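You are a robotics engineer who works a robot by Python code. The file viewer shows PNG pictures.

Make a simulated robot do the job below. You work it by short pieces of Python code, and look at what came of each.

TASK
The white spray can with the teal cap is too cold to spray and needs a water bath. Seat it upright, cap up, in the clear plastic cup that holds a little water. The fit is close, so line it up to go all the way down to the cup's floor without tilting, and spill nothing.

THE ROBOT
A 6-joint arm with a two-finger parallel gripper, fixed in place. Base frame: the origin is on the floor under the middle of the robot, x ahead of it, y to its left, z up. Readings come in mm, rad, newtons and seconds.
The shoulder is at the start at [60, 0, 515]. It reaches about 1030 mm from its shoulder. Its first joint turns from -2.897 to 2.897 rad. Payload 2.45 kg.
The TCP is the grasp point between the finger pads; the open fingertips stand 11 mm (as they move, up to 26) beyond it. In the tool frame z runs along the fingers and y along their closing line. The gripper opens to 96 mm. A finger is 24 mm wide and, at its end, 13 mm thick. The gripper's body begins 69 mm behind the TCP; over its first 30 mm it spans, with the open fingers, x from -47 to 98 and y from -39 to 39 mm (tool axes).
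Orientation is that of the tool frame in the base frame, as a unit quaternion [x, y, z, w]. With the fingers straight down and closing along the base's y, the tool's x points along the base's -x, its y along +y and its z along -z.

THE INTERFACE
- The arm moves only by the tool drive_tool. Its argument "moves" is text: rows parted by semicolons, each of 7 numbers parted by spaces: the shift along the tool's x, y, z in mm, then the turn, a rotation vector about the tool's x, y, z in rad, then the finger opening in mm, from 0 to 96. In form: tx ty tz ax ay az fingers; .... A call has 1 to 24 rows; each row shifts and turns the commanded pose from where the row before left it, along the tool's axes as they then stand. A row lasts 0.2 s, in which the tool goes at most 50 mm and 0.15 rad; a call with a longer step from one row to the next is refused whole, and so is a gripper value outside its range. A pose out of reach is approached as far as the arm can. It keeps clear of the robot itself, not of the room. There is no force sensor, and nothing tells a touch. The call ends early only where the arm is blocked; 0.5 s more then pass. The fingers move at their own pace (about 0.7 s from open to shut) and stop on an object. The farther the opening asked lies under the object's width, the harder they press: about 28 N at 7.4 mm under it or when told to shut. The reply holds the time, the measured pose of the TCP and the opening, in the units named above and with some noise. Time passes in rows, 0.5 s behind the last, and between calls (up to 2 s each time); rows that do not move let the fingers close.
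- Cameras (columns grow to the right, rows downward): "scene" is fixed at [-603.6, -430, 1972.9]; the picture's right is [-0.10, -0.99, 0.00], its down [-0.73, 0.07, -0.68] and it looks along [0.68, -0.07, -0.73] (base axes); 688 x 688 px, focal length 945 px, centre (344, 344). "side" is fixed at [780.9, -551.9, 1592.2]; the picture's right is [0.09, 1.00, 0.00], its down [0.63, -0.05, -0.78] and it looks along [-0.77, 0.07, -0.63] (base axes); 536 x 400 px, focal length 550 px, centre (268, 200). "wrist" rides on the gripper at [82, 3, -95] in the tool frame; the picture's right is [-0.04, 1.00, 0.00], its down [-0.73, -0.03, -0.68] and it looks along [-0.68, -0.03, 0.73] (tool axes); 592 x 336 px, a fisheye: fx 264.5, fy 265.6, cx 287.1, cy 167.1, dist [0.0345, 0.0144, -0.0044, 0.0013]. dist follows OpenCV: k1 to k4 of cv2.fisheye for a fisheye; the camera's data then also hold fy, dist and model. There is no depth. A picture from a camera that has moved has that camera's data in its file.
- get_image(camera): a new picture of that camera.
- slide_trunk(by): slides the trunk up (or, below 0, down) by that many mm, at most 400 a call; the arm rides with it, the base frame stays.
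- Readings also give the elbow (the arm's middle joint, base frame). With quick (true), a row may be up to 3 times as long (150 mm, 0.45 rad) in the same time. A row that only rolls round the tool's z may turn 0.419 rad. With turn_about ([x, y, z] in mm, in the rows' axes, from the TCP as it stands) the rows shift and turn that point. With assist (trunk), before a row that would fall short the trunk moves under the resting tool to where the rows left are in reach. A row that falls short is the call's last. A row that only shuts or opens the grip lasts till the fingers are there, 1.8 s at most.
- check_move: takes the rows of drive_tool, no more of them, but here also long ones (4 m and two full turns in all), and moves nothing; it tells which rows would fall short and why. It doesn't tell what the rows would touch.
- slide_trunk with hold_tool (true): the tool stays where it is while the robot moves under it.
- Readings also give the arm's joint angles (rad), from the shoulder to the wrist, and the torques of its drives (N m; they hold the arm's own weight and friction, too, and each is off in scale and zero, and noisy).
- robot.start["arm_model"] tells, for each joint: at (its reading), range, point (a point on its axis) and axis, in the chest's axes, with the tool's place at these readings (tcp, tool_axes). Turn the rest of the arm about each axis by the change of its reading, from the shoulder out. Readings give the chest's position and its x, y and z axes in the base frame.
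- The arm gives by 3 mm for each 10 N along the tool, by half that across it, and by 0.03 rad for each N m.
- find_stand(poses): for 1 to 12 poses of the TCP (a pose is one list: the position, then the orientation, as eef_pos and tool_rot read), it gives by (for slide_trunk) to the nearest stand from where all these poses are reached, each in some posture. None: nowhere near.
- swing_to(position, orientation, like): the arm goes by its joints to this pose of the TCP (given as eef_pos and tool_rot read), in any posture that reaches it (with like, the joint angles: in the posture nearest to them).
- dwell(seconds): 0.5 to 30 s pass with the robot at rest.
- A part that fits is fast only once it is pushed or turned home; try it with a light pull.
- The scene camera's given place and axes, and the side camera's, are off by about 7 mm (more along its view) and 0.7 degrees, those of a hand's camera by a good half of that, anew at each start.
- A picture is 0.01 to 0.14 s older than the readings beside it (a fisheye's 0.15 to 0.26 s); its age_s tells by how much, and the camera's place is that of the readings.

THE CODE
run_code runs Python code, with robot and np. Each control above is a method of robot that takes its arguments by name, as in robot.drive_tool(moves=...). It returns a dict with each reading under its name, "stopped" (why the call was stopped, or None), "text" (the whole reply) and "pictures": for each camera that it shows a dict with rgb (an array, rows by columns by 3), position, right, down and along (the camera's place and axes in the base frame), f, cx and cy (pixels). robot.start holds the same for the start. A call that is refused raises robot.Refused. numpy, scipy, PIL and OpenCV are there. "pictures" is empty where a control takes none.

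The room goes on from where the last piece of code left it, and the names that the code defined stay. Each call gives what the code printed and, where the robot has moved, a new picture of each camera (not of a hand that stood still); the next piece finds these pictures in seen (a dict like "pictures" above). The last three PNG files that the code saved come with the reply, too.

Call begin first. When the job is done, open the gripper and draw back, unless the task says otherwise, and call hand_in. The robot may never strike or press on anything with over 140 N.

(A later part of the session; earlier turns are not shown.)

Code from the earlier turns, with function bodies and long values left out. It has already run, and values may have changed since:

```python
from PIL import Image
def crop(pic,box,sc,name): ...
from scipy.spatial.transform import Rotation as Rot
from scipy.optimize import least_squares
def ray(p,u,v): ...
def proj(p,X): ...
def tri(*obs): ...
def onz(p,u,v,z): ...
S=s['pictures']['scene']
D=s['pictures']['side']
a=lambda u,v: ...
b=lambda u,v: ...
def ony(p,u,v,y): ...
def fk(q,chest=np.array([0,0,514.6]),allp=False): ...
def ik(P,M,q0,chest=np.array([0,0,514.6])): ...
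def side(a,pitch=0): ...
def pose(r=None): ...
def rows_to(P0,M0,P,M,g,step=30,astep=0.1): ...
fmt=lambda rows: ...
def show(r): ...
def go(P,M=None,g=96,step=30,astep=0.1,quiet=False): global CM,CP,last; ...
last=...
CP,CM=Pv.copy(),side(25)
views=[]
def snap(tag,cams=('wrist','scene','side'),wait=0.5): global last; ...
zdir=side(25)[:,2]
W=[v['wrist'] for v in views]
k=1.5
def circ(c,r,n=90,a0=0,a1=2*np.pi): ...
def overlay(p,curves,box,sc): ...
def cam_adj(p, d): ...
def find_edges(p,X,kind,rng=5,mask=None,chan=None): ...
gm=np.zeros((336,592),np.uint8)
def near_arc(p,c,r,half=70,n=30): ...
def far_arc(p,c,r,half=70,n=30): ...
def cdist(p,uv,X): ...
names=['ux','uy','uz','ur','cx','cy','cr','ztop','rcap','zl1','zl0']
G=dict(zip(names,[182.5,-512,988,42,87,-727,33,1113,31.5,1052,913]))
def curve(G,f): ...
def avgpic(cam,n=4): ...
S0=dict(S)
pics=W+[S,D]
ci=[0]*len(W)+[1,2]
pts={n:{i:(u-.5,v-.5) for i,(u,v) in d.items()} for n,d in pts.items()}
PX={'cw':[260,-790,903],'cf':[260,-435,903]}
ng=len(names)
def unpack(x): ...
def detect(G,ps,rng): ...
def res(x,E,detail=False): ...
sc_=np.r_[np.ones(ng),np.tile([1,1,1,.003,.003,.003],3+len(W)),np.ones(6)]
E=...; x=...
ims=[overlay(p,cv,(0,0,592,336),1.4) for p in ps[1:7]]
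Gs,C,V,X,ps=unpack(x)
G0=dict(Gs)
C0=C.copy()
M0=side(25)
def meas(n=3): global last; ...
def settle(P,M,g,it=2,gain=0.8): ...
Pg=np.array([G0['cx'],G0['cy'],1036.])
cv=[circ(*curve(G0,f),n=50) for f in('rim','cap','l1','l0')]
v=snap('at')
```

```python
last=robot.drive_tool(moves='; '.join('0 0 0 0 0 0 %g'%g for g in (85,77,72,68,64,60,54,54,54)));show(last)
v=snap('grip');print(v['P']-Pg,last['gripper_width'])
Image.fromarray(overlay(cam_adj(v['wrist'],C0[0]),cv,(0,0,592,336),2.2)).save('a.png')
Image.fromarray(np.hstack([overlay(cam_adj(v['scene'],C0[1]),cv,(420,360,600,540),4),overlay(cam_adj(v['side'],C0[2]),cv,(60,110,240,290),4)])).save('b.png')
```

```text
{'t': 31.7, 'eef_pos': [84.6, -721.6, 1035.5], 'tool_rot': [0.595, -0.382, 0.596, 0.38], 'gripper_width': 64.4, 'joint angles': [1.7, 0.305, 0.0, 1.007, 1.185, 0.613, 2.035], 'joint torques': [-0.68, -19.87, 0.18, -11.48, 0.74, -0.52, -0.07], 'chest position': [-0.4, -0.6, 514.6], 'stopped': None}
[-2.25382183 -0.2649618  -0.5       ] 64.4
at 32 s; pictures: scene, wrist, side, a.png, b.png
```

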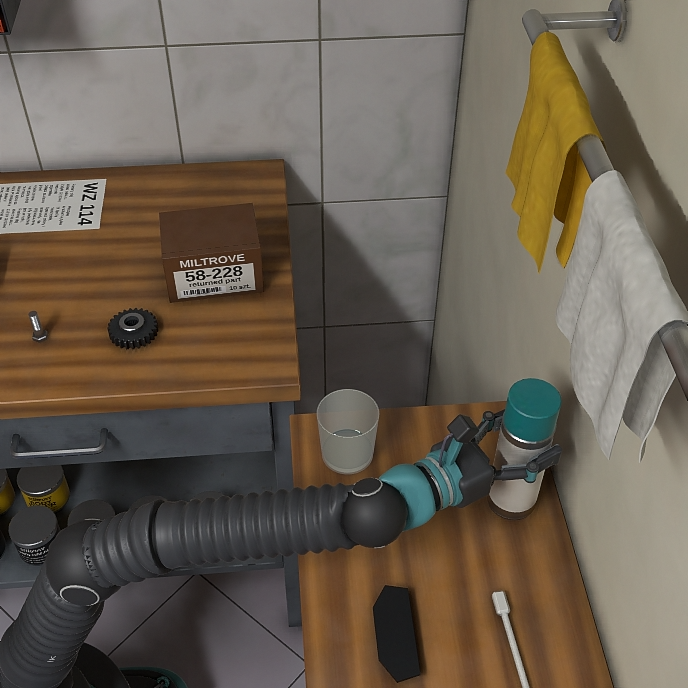

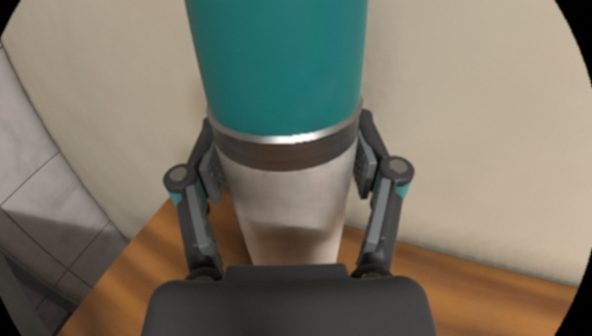

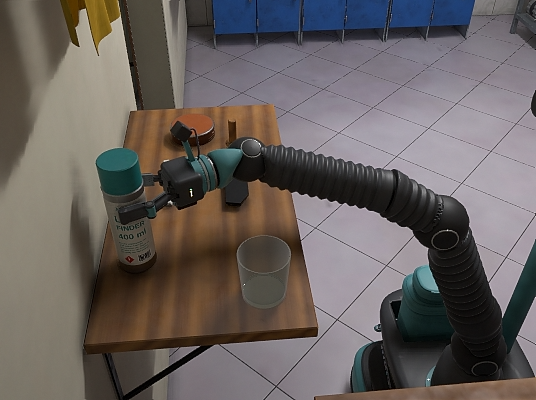

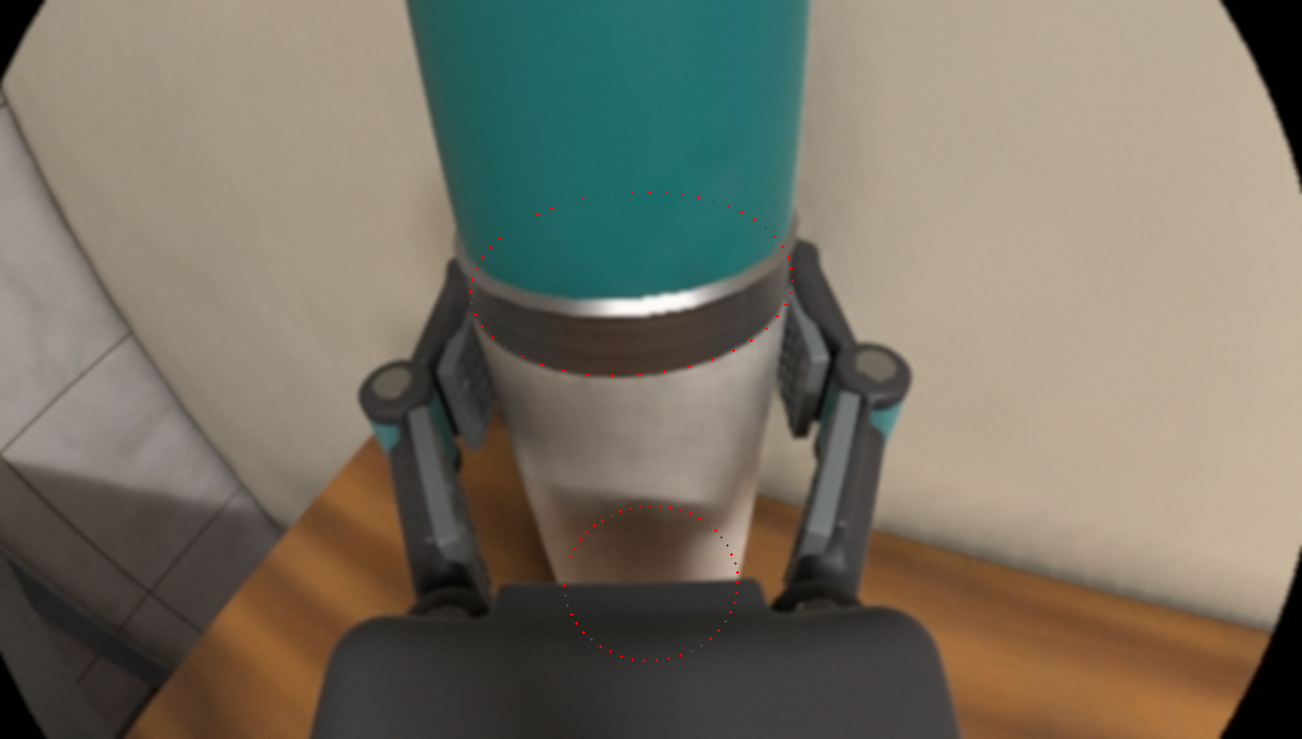

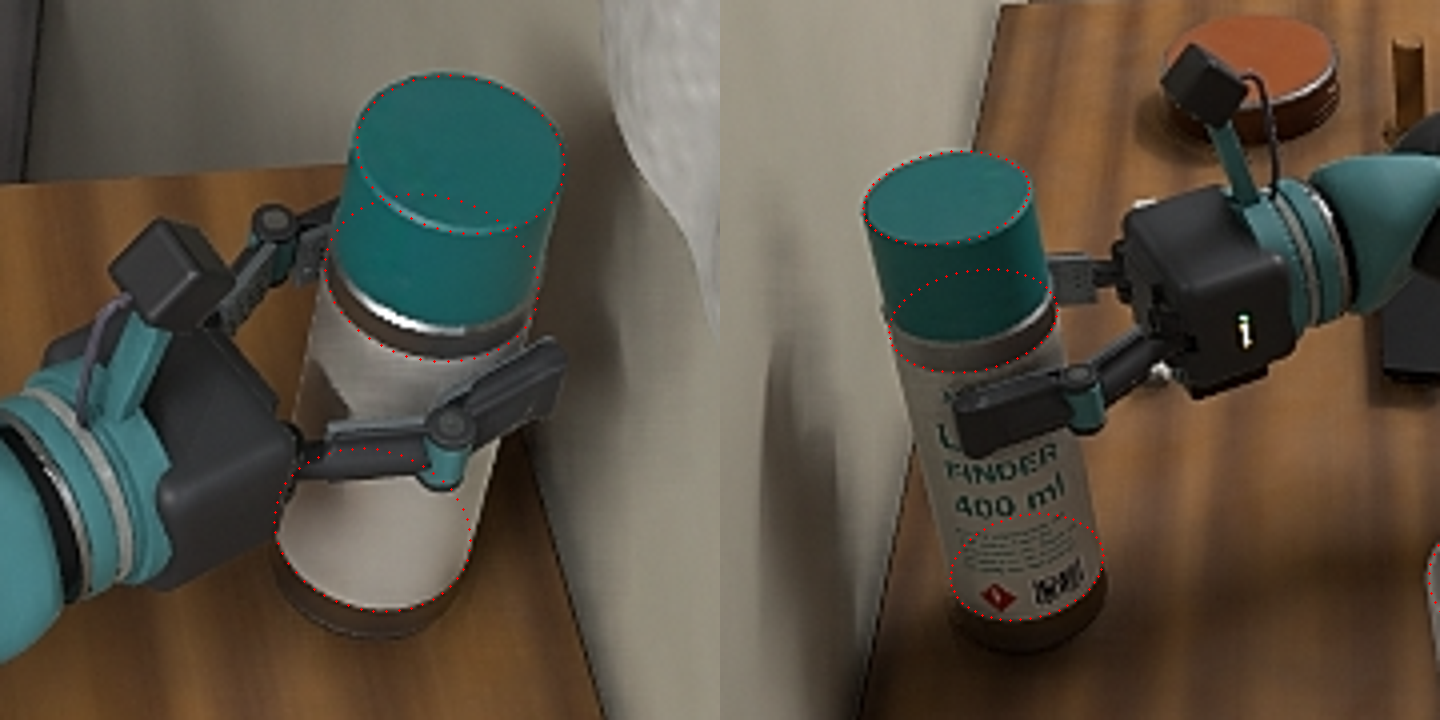

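```python
Pgr,Mgr=meas(2)
GR=54
go(CP+[0,0,30],M0,GR,step=6)
H={'cap':(G0['ztop']-G0['zl0'],G0['rcap']),'l1':(G0['zl1']-G0['zl0'],G0['cr']),'l0':(0,G0['cr'])}
def can_curve(y,f,arc=None,p=None,n=121,half=60):
    # y: label-bottom centre xyz, tilt dx/dz, dy/dz
    h,r=H[f];ax=np.array([y[3],y[4],1.]);ax/=np.linalg.norm(ax)
    R=Rot.from_rotvec(np.cross([0,0,1],ax)).as_matrix()
    c=y[:3]+ax*h
    X=circ(c,r,n) if arc is None else (near_arc if arc=='near' else far_arc)(p,c,r,half,n)
    return (X-c)@R.T+c
def fit_can(v,y0,use=None,verbose=False,rngs=(3,2,1.5)):
    pp={'wrist':cam_adj(v['wrist'],C0[0]),'scene':cam_adj(v['scene'],C0[1]),'side':cam_adj(v['side'],C0[2])}
    use=use or [('wrist','l1'),('scene','cap'),('scene','l1'),('scene','l0'),('side','cap'),('side','l1'),('side','l0')]
    y=np.array(y0,float)
    for rng in rngs:
        E=[]
        for c,f in use:
            p=pp[c];k_=2 if c=='wrist' else 1
            if f=='cap': uv=find_edges(p,can_curve(y,f,'far',p,30,85),'step',rng,chan=[1,0,0])
            else: uv=find_edges(p,can_curve(y,f,'near',p,20,55),'step',rng*k_)
            if len(uv)>3:E.append((c,f,uv))
        def rr(y): return np.concatenate([cdist(pp[c],uv,can_curve(y,f))*(0.4 if c=='wrist' else 1) for c,f,uv in E])
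        y=least_squares(rr,y,loss='cauchy',f_scale=0.3,x_scale=[1,1,1,.01,.01]).x
    if verbose:
        for c,f,uv in E:
            d=cdist(pp[c],uv,can_curve(y,f));print('   ',c,f,len(d),np.median(d).round(2),np.median(abs(d)).round(2))
    return y,pp
def can_pic(y,pp,name='b.png',sc=4,hw=95):
    cvs=[can_curve(y,f,n=50) for f in H]+[circ(*curve(G0,'rim'),n=50)];ims=[]
    for c in('scene','side'):
        u,w=proj(pp[c],y[:3]+[0,0,60])[0]
        u=int(u);w=int(w);ims.append(overlay(pp[c],cvs,(u-hw,w-hw-25,u+hw,w+hw+25),sc))
    Image.fromarray(np.hstack(ims)).save(name)
yg,pp=fit_can(views[-1],[G0['cx'],G0['cy'],G0['zl0'],0,0],verbose=True);print('gripped',yg.round(3),'in tool',(Mgr.T@(yg[:3]-Pgr)).round(1))
v=snap('lift')
y,pp=fit_can(v,np.r_[yg[:3]+v['P']-Pgr,0,0],verbose=True);print('lifted',y.round(3),'in tool',(v['M'].T@(y[:3]-v['P'])).round(1),(v['M'].T@[y[3],y[4],1]).round(4))
can_pic(y,pp)
```

```text
{'t': 34.7, 'eef_pos': [85.8, -721.2, 1064.2], 'tool_rot': [0.595, -0.382, 0.596, 0.38], 'gripper_width': 64.4, 'joint angles': [1.698, 0.347, 0.0, 0.864, 1.058, 0.658, 2.19], 'joint torques': [-0.19, -23.46, 0.28, -13.21, 1.36, -1.46, -0.03], 'chest position': [-0.4, -0.7, 514.6], 'stopped': None}
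 err [-1.1  0.1 -1.8] [ 0.0016 -0.0027 -0.0039]
    wrist l1 19 1.46 1.46
    scene cap 30 0.14 0.14
    scene l1 20 -0.07 0.07
    scene l0 20 -0.0 0.03
    side cap 30 -0.01 0.11
    side l1 20 -0.09 0.09
    side l0 20 -0.01 0.05
gripped [ 8.74720e+01 -7.21375e+02  9.17499e+02  2.00000e-03  1.00000e-03] in tool [-118.    -2.3    1. ]
    wrist l1 17 2.44 2.44
    scene cap 30 0.07 0.09
    scene l1 20 -0.06 0.06
    scene l0 20 0.0 0.04
    side cap 30 -0.05 0.12
    side l1 20 -0.09 0.09
    side l0 20 -0.01 0.03
lifted [ 8.75900e+01 -7.21758e+02  9.46973e+02  3.00000e-03  2.00000e-03] in tool [-117.5   -1.2    0.9] [ 1.0e+00 -6.3e-03 -6.0e-04]
at 35 s; pictures: scene, wrist, side, b.png
```

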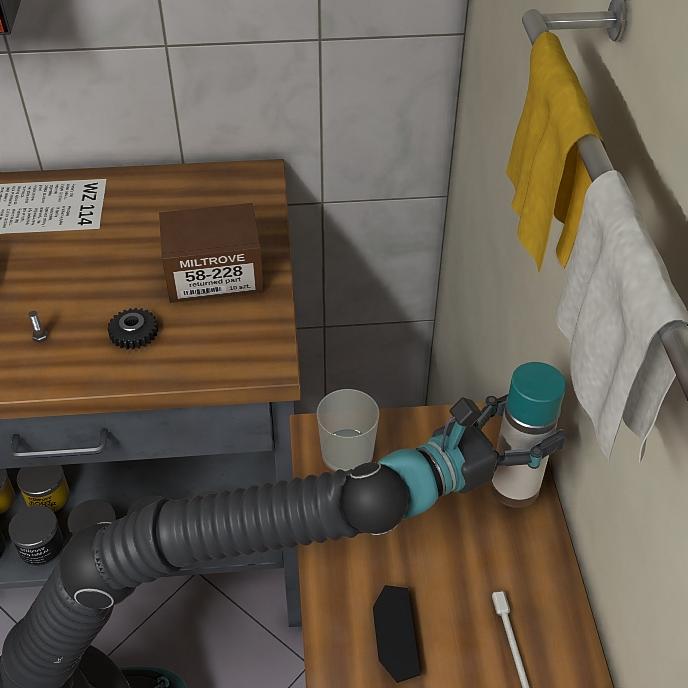

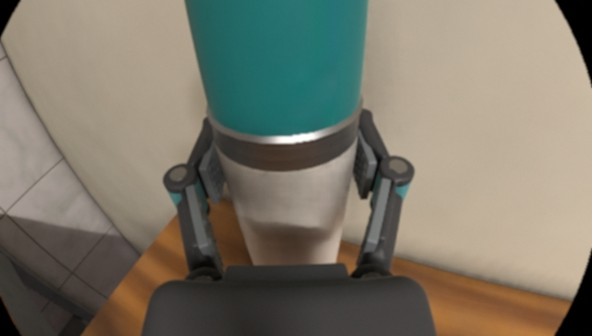

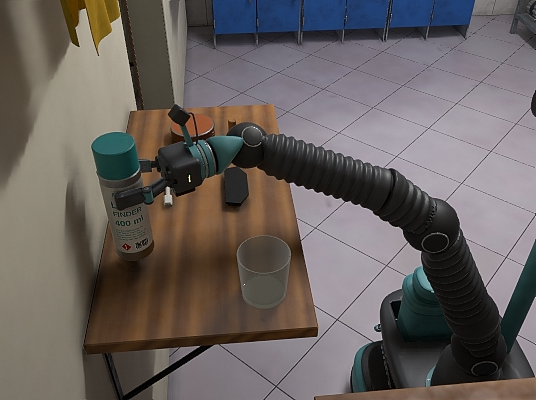

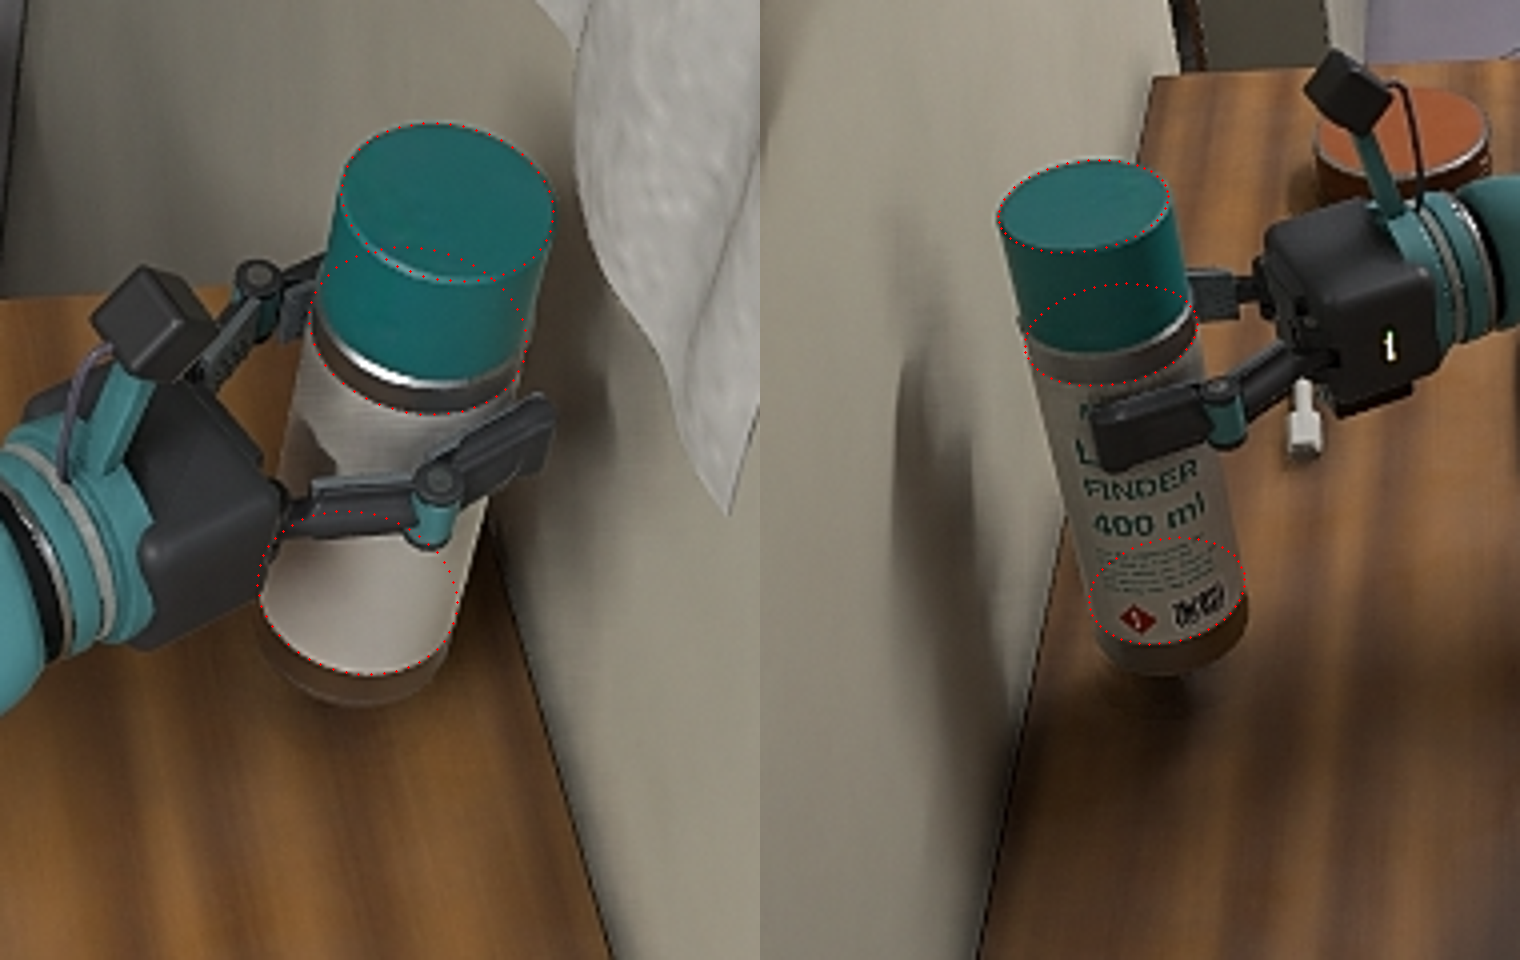

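```python
off=np.array([-117.6,-1.4,0.9])   # label-bottom centre in the tool frame
def tcp_for(lb): return np.array(lb)-M0@off
Pc=tcp_for([G0['ux'],G0['uy'],G0['zl0']]);print(Pc)
wps=[np.array([95,-645,1090.]),np.array([105,-630,1155.]),np.r_[Pc[:2],1155.]]
allr=[];p_=CP
for w in wps+[Pc]:
    allr+=rows_to(p_,M0,w,M0,GR,step=40);p_=w
r=robot.check_move(moves=fmt(allr));print(r['text'])
if 'every row' in r['text']:
    for w in wps: go(w,M0,GR,step=15)
    v=snap('over')
    y,pp=fit_can(v,np.r_[v['P']+v['M']@off,0,0],verbose=True);print('over',y.round(3),'in tool',(v['M'].T@(y[:3]-v['P'])).round(1),(v['M'].T@[y[3],y[4],1]).round(4))
    print('vs cup',(y[:2]-[G0['ux'],G0['uy']]).round(2))
    can_pic(y,pp)
```

```text
[ 181.51017881 -506.98219915 1034.99237135]
every row is in reach
{'t': 36.8, 'eef_pos': [94.0, -646.0, 1089.4], 'tool_rot': [0.595, -0.382, 0.596, 0.379], 'gripper_width': 64.4, 'joint angles': [1.703, 0.147, 0.0, 1.075, 1.073, 0.654, 2.173], 'joint torques': [-0.05, -17.99, 0.18, -13.73, 1.36, -1.26, -0.02], 'chest position': [-0.4, -0.7, 514.6], 'stopped': None}
 err [-1.  -1.  -0.6] [ 0.0028 -0.0035 -0.0027]
{'t': 38.3, 'eef_pos': [105.9, -629.5, 1153.9], 'tool_rot': [0.595, -0.382, 0.596, 0.379], 'gripper_width': 64.4, 'joint angles': [1.682, 0.222, 0.0, 0.775, 0.84, 0.771, 2.468], 'joint torques': [0.08, -17.77, 0.23, -11.81, 1.04, -1.79, 0.02], 'chest position': [-0.4, -0.6, 514.6], 'stopped': None}
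 err [ 0.9  0.5 -1.1] [ 0.0028 -0.0035 -0.0027]
{'t': 40.8, 'eef_pos': [180.0, -507.2, 1155.0], 'tool_rot': [0.596, -0.381, 0.596, 0.381], 'gripper_width': 64.4, 'joint angles': [1.48, -0.117, 0.0, 1.178, 0.634, 0.606, 2.601], 'joint torques': [-0.1, -11.07, 0.18, -12.51, 0.77, -1.97, -0.01], 'chest position': [-0.4, -0.6, 514.6], 'stopped': None}
 err [-1.5 -0.2  0. ] [-0.     -0.     -0.0031]
    wrist l1 15 0.8 1.71
    scene cap 22 -0.64 1.02
    scene l1 20 0.02 0.1
    scene l0 20 -0.1 0.1
    side cap 30 -0.05 0.14
    side l1 20 0.07 0.09
    side l0 20 -0.1 0.1
over [ 1.822530e+02 -5.062840e+02  1.037046e+03  2.000000e-03  2.000000e-03] in tool [-118.1   -1.8    0.5] [ 1.     -0.0046 -0.0026]
vs cup [-0.91  0.92]
at 41 s; pictures: scene, wrist, side, b.png
```

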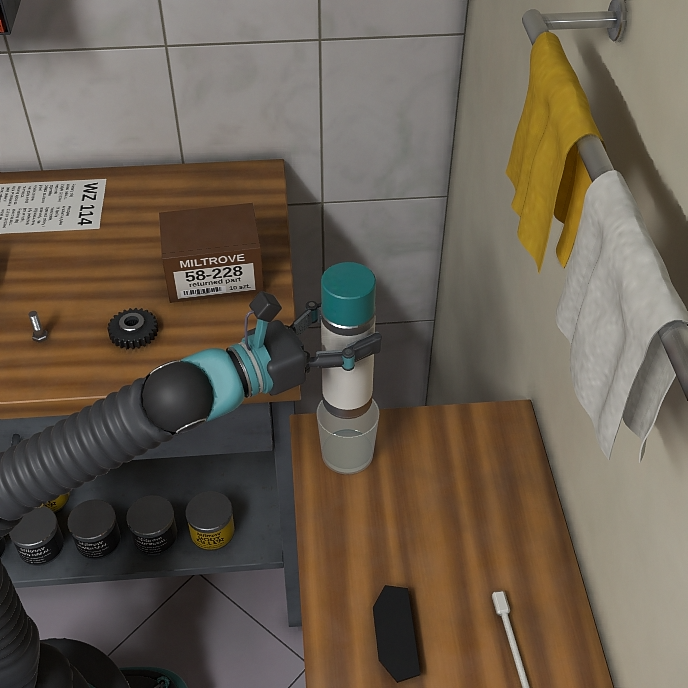

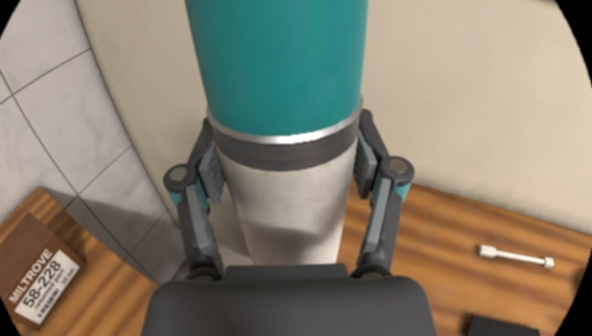

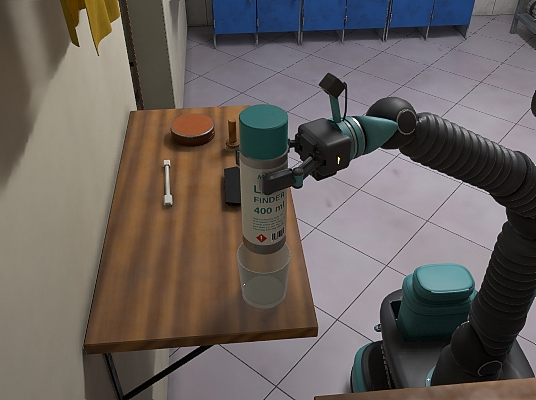

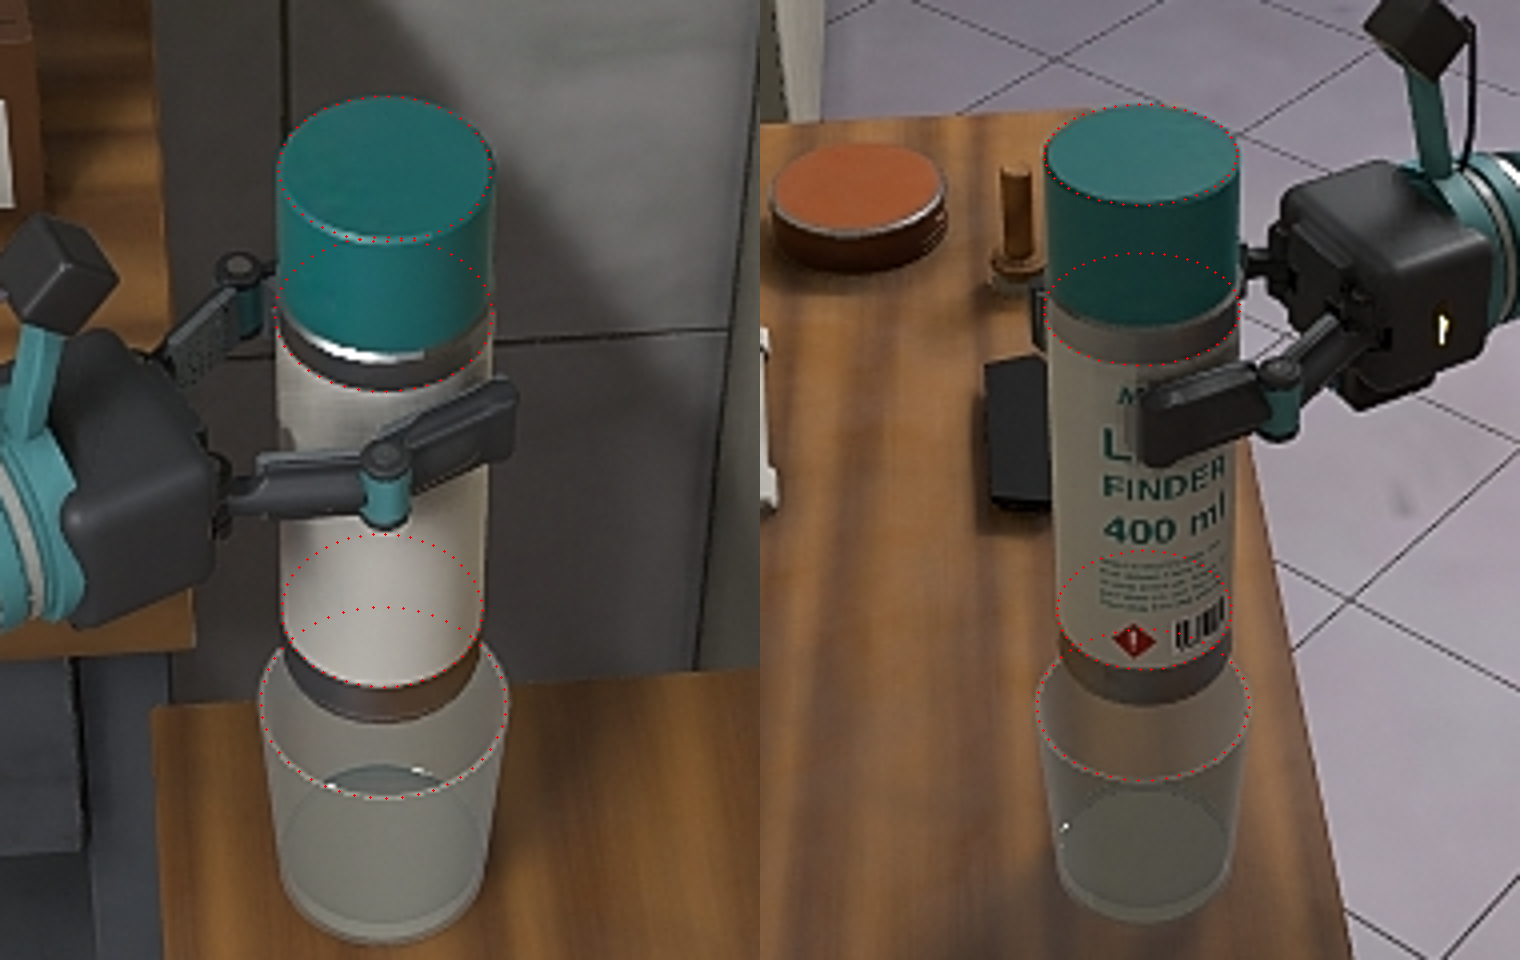

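```python
def fit_circ(ids,c0,arc,half,kind='step',chan=None,fix=None):
    c=np.array(c0,float)
    for rng in (3,2,1.5):
        E=[(i,find_edges(ps[i],(near_arc if arc=='near' else far_arc)(ps[i],c[:3],c[3],half,30),kind,rng,gm if i<7 else None,chan)) for i in ids]
        E=[e for e in E if len(e[1])>3]
        f=lambda c:np.concatenate([cdist(ps[i],uv,circ(c[:3],c[3],121)) for i,uv in E])
        c=least_squares(f,c,loss='cauchy',f_scale=.3).x
    print(c.round(1),np.median(abs(f(c))).round(2));return c
cb=fit_circ([2,3,4,6,7,8],[183.2,-507.2,900,35.5],'near',75,chan=[-1,0,1])
cw=fit_circ([1,2,3,7,8],[183.2,-507.2,912,35],'far',50,chan=[1,0,0])
cc=fit_circ([1,5,6,7,8],[86.9,-721.3,900,32],'near',55,chan=[1,0,0])
cvs=[circ(cb[:3],cb[3],40),circ(cw[:3],cw[3],40)]
ims=[]
for i in (1,3,4,6,7,8):
    u,w=proj(ps[i],[183,-507,925])[0].astype(int);ims.append(overlay(ps[i],cvs,(u-45,w-45,u+45,w+45),6))
Image.fromarray(np.vstack([np.hstack(ims[:3]),np.hstack(ims[3:])])).save('a.png')
```

```text
[ 183.3 -507.2  899.5   36.4] 0.19
[ 183.6 -507.6  908.    35.3] 0.12
[  86.8 -723.1  896.    32.2] 0.26
at 41 s; pictures: a.png
```

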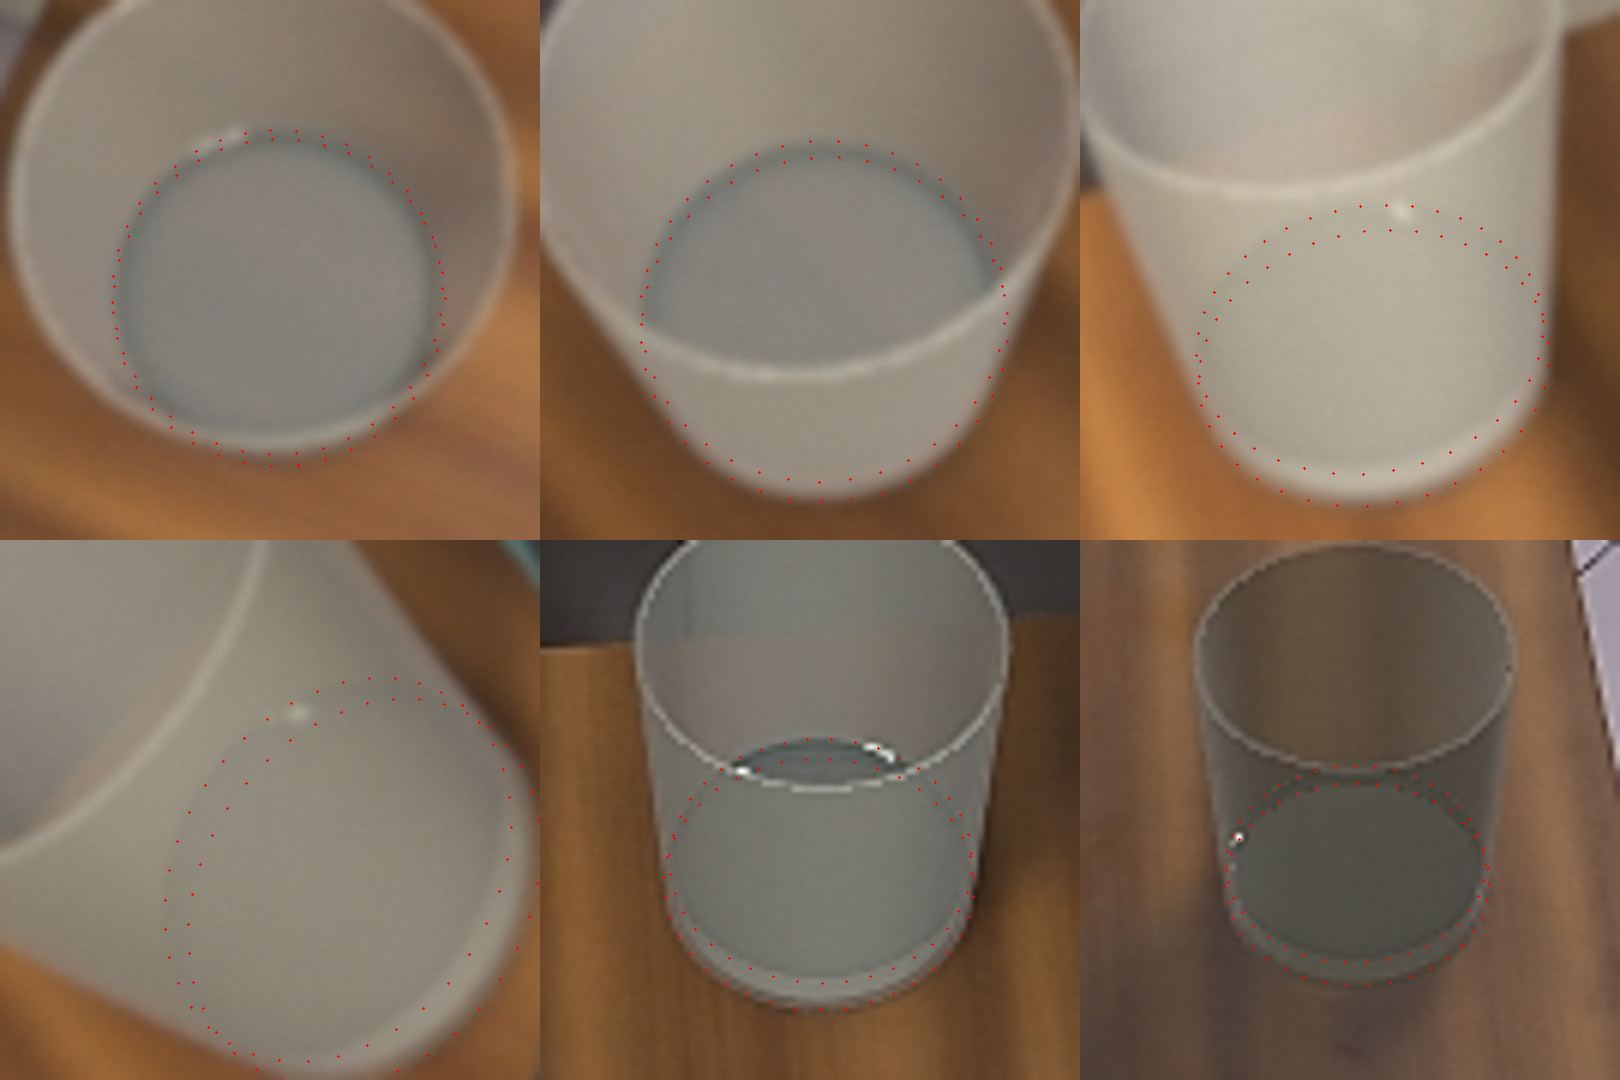

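```python
def fit_can(v,y0,use=None,verbose=False,rngs=(3,2,1.5)):
    pp={'wrist':cam_adj(v['wrist'],C0[0]),'scene':cam_adj(v['scene'],C0[1]),'side':cam_adj(v['side'],C0[2])}
    use=use or [('scene','cap'),('scene','l1'),('scene','l0'),('side','cap'),('side','l1'),('side','l0')]
    y=np.array(y0,float)
    for rng in rngs:
        E=[]
        for c,f in use:
            p=pp[c]
            if f=='cap': uv=find_edges(p,can_curve(y,f,'far',p,30,85),'step',rng,chan=[1,-1,0])
            else: uv=find_edges(p,can_curve(y,f,'near',p,20,55),'step',rng)
            if len(uv)>3:E.append((c,f,uv))
        def rr(y): return np.concatenate([cdist(pp[c],uv,can_curve(y,f)) for c,f,uv in E])
        y=least_squares(rr,y,loss='cauchy',f_scale=0.3,x_scale=[1,1,1,.01,.01]).x
    if verbose: print('   ',[(c,f,len(uv),float(np.median(cdist(pp[c],uv,can_curve(y,f))).round(2))) for c,f,uv in E])
    return y,pp
np.set_printoptions(suppress=True)
U=np.array([183.25,-507.25])
def cup_now(pp):
    c=U.copy()
    for rng in(2.5,1.5):
        E=[(k_,find_edges(pp[k_],near_arc(pp[k_],[*c,G0['uz']],G0['ur'],100,40),'ridge',rng)) for k_ in('scene','side')]
        f=lambda c:np.concatenate([cdist(pp[k_],uv,circ([*c,G0['uz']],G0['ur'],121)) for k_,uv in E if len(uv)])
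        c=least_squares(f,c,loss='cauchy',f_scale=.3).x
    return c
def look(tag,y0=None,use=None):
    v=snap(tag)
    y,pp=fit_can(v,np.r_[v['P']+v['M']@off,0,0] if y0 is None else y0,use,verbose=True)
    print(tag,'tcp',v['P'].round(1),'can',y.round(3),'in tool',(v['M'].T@(y[:3]-v['P'])).round(1),'foot vs cup',(y[:2]-18*y[3:]-U).round(2),'cup moved',(cup_now(pp)-U).round(2),last['joint torques'])
    can_pic(y,pp);return y,v
off=np.array([-118,-1.6,0.6]);Pc=tcp_for([*U,G0['zl0']]);print(Pc)
go([Pc[0]+.4,Pc[1]-.3,1135],M0,GR,step=6)
y,v=look('a')
if np.linalg.norm(y[:2]-U)<3:
    go([Pc[0]+.4,Pc[1]-.3,1108],M0,GR,step=5)
    y,v=look('b')
```

```text
[ 181.54633658 -507.38240455 1035.39237135]
{'t': 42.4, 'eef_pos': [182.0, -507.1, 1134.4], 'tool_rot': [0.595, -0.382, 0.596, 0.38], 'gripper_width': 64.4, 'joint angles': [1.478, -0.147, 0.0, 1.269, 0.686, 0.557, 2.536], 'joint torques': [0.24, -9.77, 0.2, -13.42, 0.83, -1.9, -0.02], 'chest position': [-0.4, -0.6, 514.6], 'stopped': None}
 err [ 0.1  0.6 -0.6] [ 0.0016 -0.0027 -0.0039]
    [('scene', 'cap', 30, -0.02), ('scene', 'l1', 20, -0.01), ('scene', 'l0', 20, -0.07), ('side', 'cap', 30, -0.09), ('side', 'l1', 20, -0.01), ('side', 'l0', 20, -0.07)]
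a tcp [ 181.9 -507.1 1134.5] can [ 183.078 -506.86  1017.434    0.002    0.001] in tool [-117.1   -1.     0.4] foot vs cup [-0.21  0.37] cup moved [-0.04  0.  ] [-0.16, -9.81, 0.16, -13.21, 0.76, -1.96, 0.04]
{'t': 44.4, 'eef_pos': [180.7, -508.0, 1108.3], 'tool_rot': [0.595, -0.381, 0.597, 0.379], 'gripper_width': 64.4, 'joint angles': [1.48, -0.178, 0.0, 1.375, 0.775, 0.501, 2.435], 'joint torques': [0.04, -9.8, 0.27, -14.09, 0.72, -1.72, 0.03], 'chest position': [-0.4, -0.6, 514.6], 'stopped': None}
 err [-1.2 -0.3  0.3] [ 0.0009 -0.0039 -0.0007]
    [('scene', 'cap', 30, 0.02), ('scene', 'l1', 20, -0.02), ('scene', 'l0', 20, -0.04), ('side', 'cap', 30, -0.08), ('side', 'l1', 20, -0.02), ('side', 'l0', 20, -0.04)]
b tcp [ 180.5 -508.6 1108.2] can [ 182.385 -507.54   990.712    0.002    0.001] in tool [-117.5   -1.6   -0. ] foot vs cup [-0.89 -0.31] cup moved [ 0.09 -0.01] [-0.37, -10.17, 0.28, -13.52, 0.85, -1.87, -0.02]
at 45 s; pictures: scene, wrist, side, b.png
```

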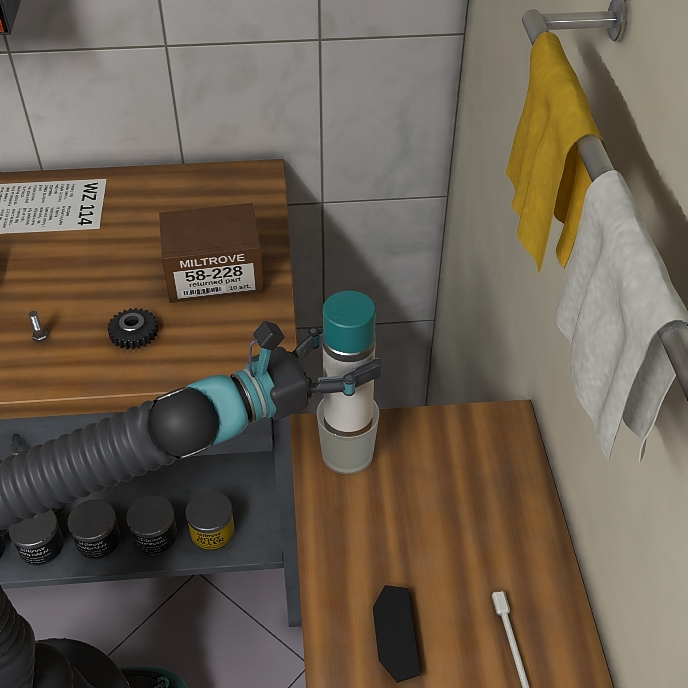

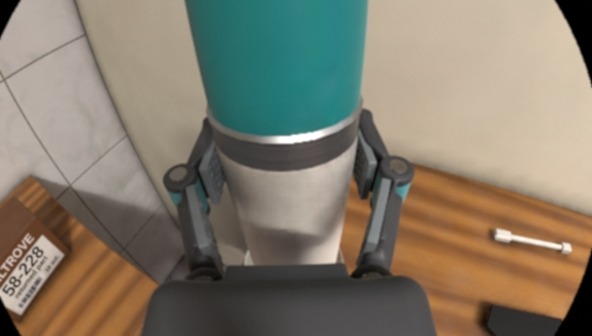

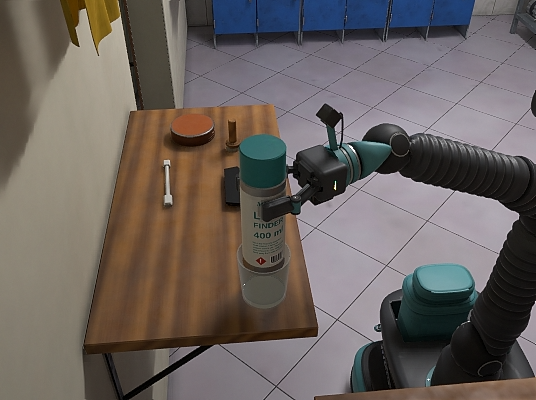

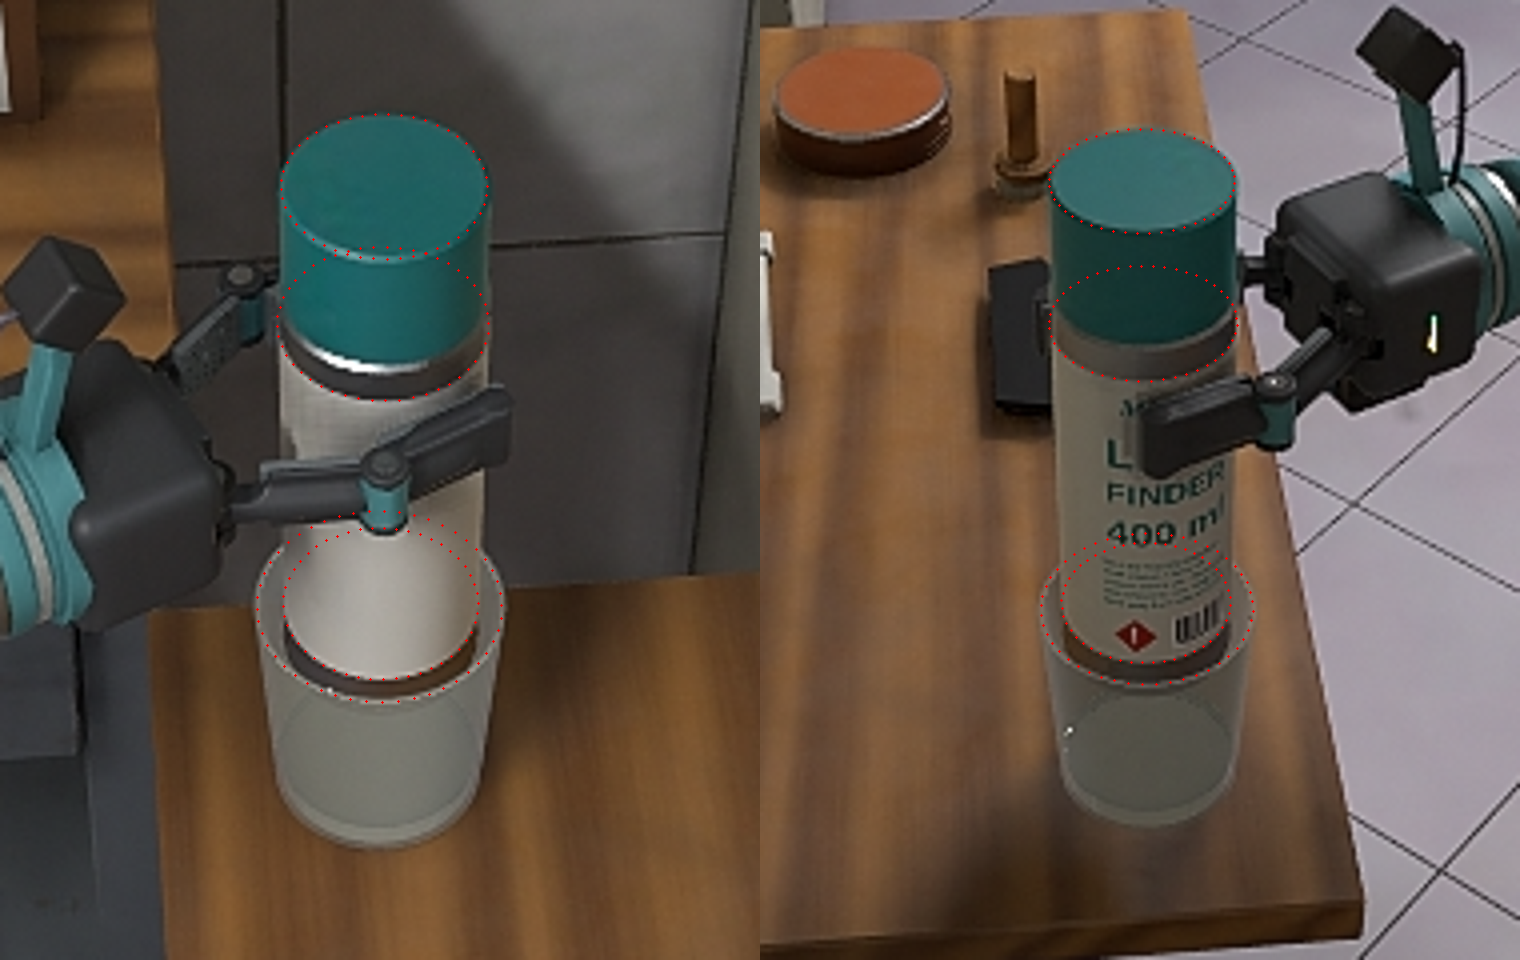

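```python
XY=np.array([Pc[0]+.9,Pc[1]-.2])
go([*XY,1078],M0,GR,step=4)
y,v=look('c')
if np.linalg.norm(y[:2]-U)<2.5:
    XY=XY-0.4*(y[:2]-U)
    go([*XY,1050],M0,GR,step=3)
    y,v=look('d')
```

```text
{'t': 46.9, 'eef_pos': [181.4, -506.9, 1078.9], 'tool_rot': [0.595, -0.383, 0.596, 0.38], 'gripper_width': 63.9, 'joint angles': [1.475, -0.211, 0.0, 1.491, 0.887, 0.443, 2.307], 'joint torques': [0.1, -8.61, 0.27, -13.76, 0.85, -1.66, 0.01], 'chest position': [-0.4, -0.6, 514.6], 'stopped': None}
 err [-1.   0.7  0.9] [ 0.0028 -0.0035 -0.0051]
    [('scene', 'cap', 30, -0.02), ('scene', 'l1', 20, 0.04), ('scene', 'l0', 20, -0.06), ('side', 'cap', 30, -0.06), ('side', 'l1', 20, 0.0), ('side', 'l0', 20, -0.07)]
c tcp [ 181.3 -507.2 1078.6] can [ 183.954 -507.352  960.379    0.001    0.001] in tool [-118.2   -2.     1.3] foot vs cup [ 0.68 -0.12] cup moved [-0.1   0.05] [-0.19, -9.13, 0.3, -14.3, 0.78, -1.57, 0.02]
{'t': 49.7, 'eef_pos': [182.0, -507.8, 1048.9], 'tool_rot': [0.596, -0.381, 0.596, 0.381], 'gripper_width': 63.9, 'joint angles': [1.477, -0.237, 0.0, 1.595, 1.031, 0.4, 2.15], 'joint torques': [-0.43, -9.1, 0.3, -14.65, 0.7, -1.32, 0.07], 'chest position': [-0.4, -0.6, 514.6], 'stopped': None}
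 err [-0.2 -0.3 -1.1] [-0.     -0.     -0.0031]
    [('scene', 'cap', 30, -0.02), ('scene', 'l1', 20, -0.01), ('scene', 'l0', 20, -0.03), ('side', 'cap', 30, -0.05), ('side', 'l1', 20, -0.03), ('side', 'l0', 20, -0.05)]
d tcp [ 182.1 -507.8 1049.1] can [ 183.504 -506.823  931.383    0.001    0.   ] in tool [-117.7   -1.2   -0.2] foot vs cup [0.24 0.42] cup moved [-0.08  0.19] [0.0, -8.69, 0.33, -14.63, 0.75, -1.28, 0.02]
at 50 s; pictures: scene, wrist, side, b.png
```

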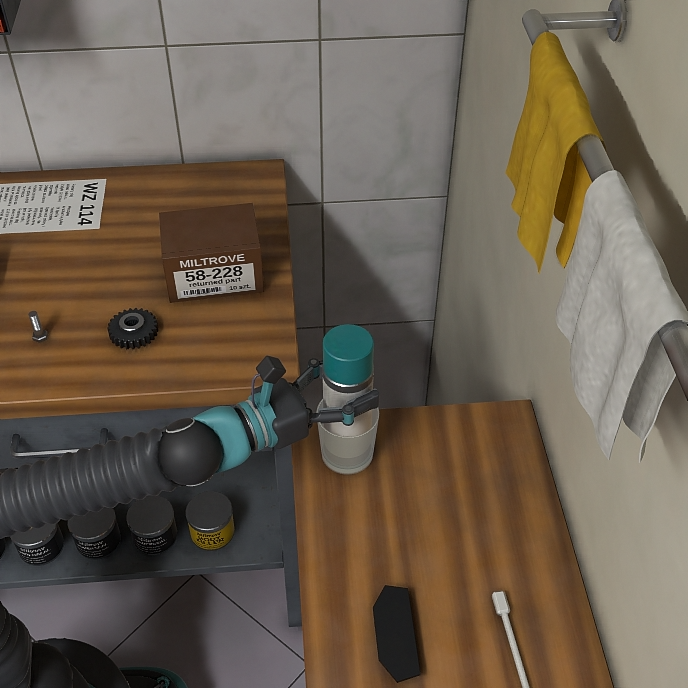

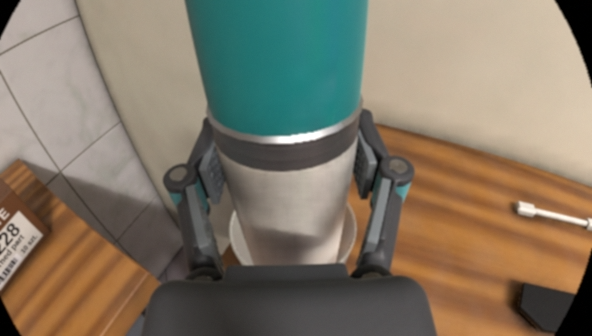

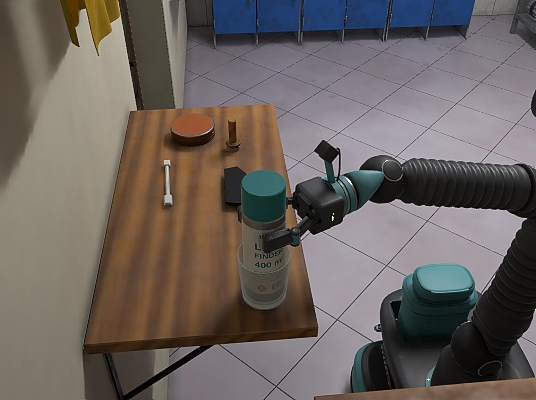

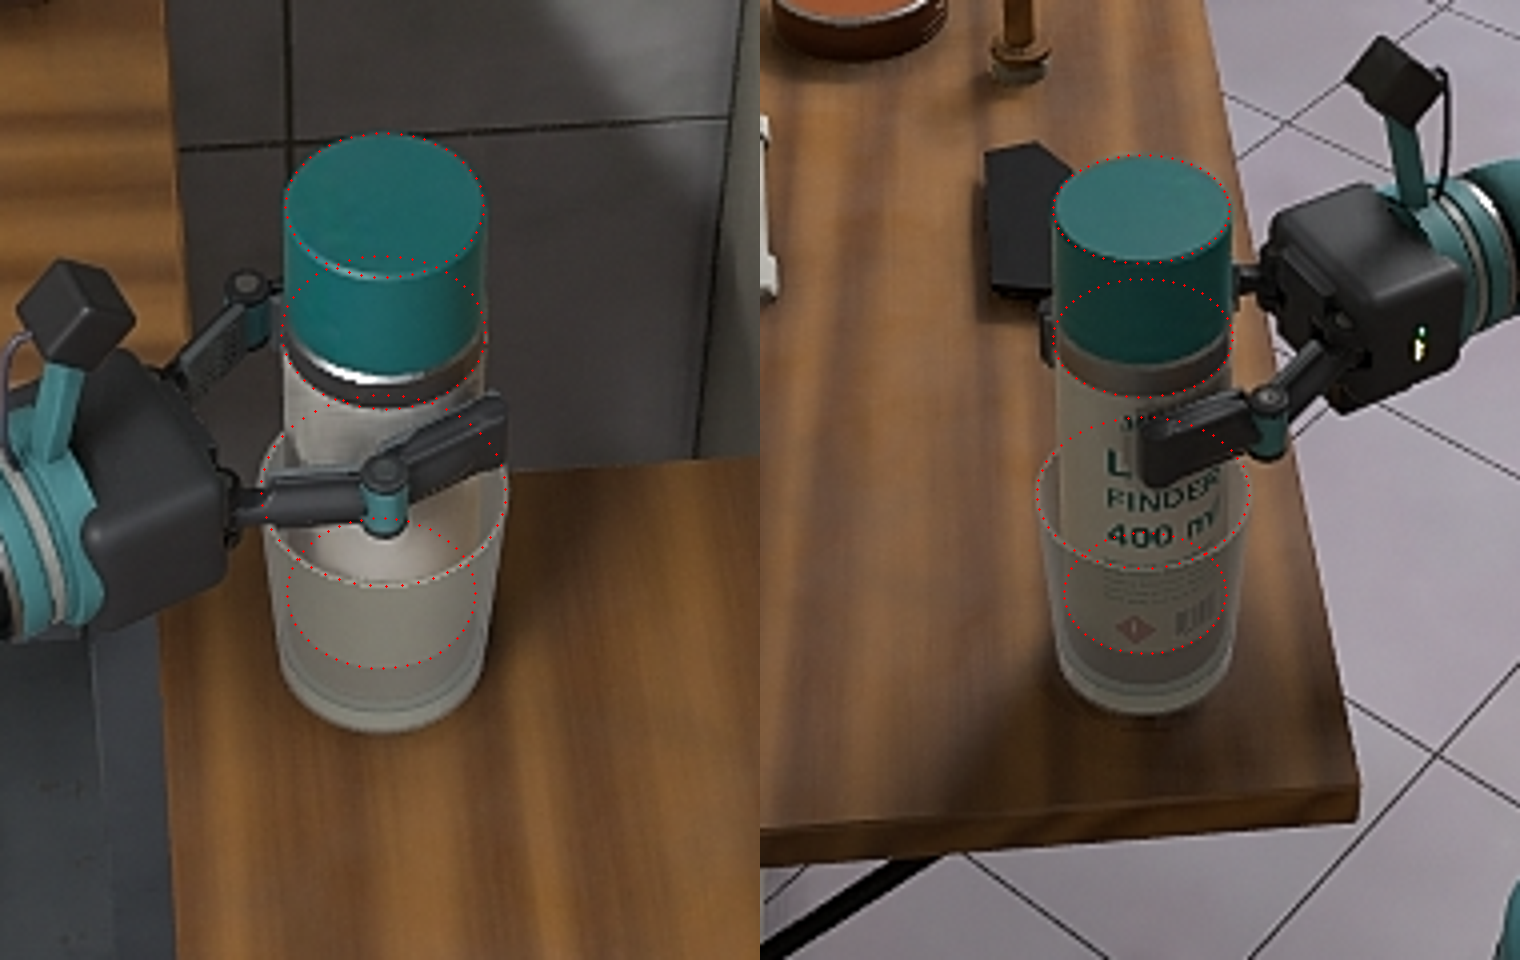

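```python
def tq(n=4):
    global last
    T=[]
    for i in range(n):
        last=robot.dwell(seconds=0.5);T.append(last['joint torques'])
    return np.mean(T,0).round(2)
t0=tq();print(t0)
for z in (1043,1040,1038,1036.5):
    go([*XY,z],M0,GR,step=1,quiet=True)
    y,v=look('z%g'%z);t=tq();print('   dT',(t-t0).round(2))
    if t[3]-t0[3]>2.2: break
```

```text
[ -0.23  -8.82   0.25 -14.44   0.84  -1.31   0.  ]
    [('scene', 'cap', 30, -0.01), ('scene', 'l1', 20, 0.04), ('scene', 'l0', 20, -0.06), ('side', 'cap', 30, -0.05), ('side', 'l1', 20, -0.01), ('side', 'l0', 20, -0.06)]
z1043 tcp [ 181.9 -508.7 1044.2] can [ 183.887 -506.838  925.991    0.       0.   ] in tool [-118.2   -2.2   -0.8] foot vs cup [0.63 0.41] cup moved [-0.26  0.32] [-0.11, -6.88, 0.31, -12.64, 0.47, -0.84, 0.05]
   dT [ 0.1   1.6   0.02  1.81 -0.24  0.37 -0.02]
    [('scene', 'cap', 30, -0.01), ('scene', 'l1', 20, 0.02), ('scene', 'l0', 20, -0.03), ('side', 'cap', 30, -0.03), ('side', 'l1', 20, -0.04), ('side', 'l0', 16, -0.07)]
z1040 tcp [ 182.1 -507.6 1042.8] can [ 183.858 -506.844  924.672   -0.       0.005] in tool [-118.1   -1.7   -0.6] foot vs cup [0.62 0.31] cup moved [-0.25  0.29] [-0.28, -4.83, 0.15, -9.17, 0.14, -0.16, 0.04]
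   dT [ 0.03  3.67  0.02  4.74 -0.64  1.04  0.04]
at 60 s; pictures: scene, wrist, side, b.png
```

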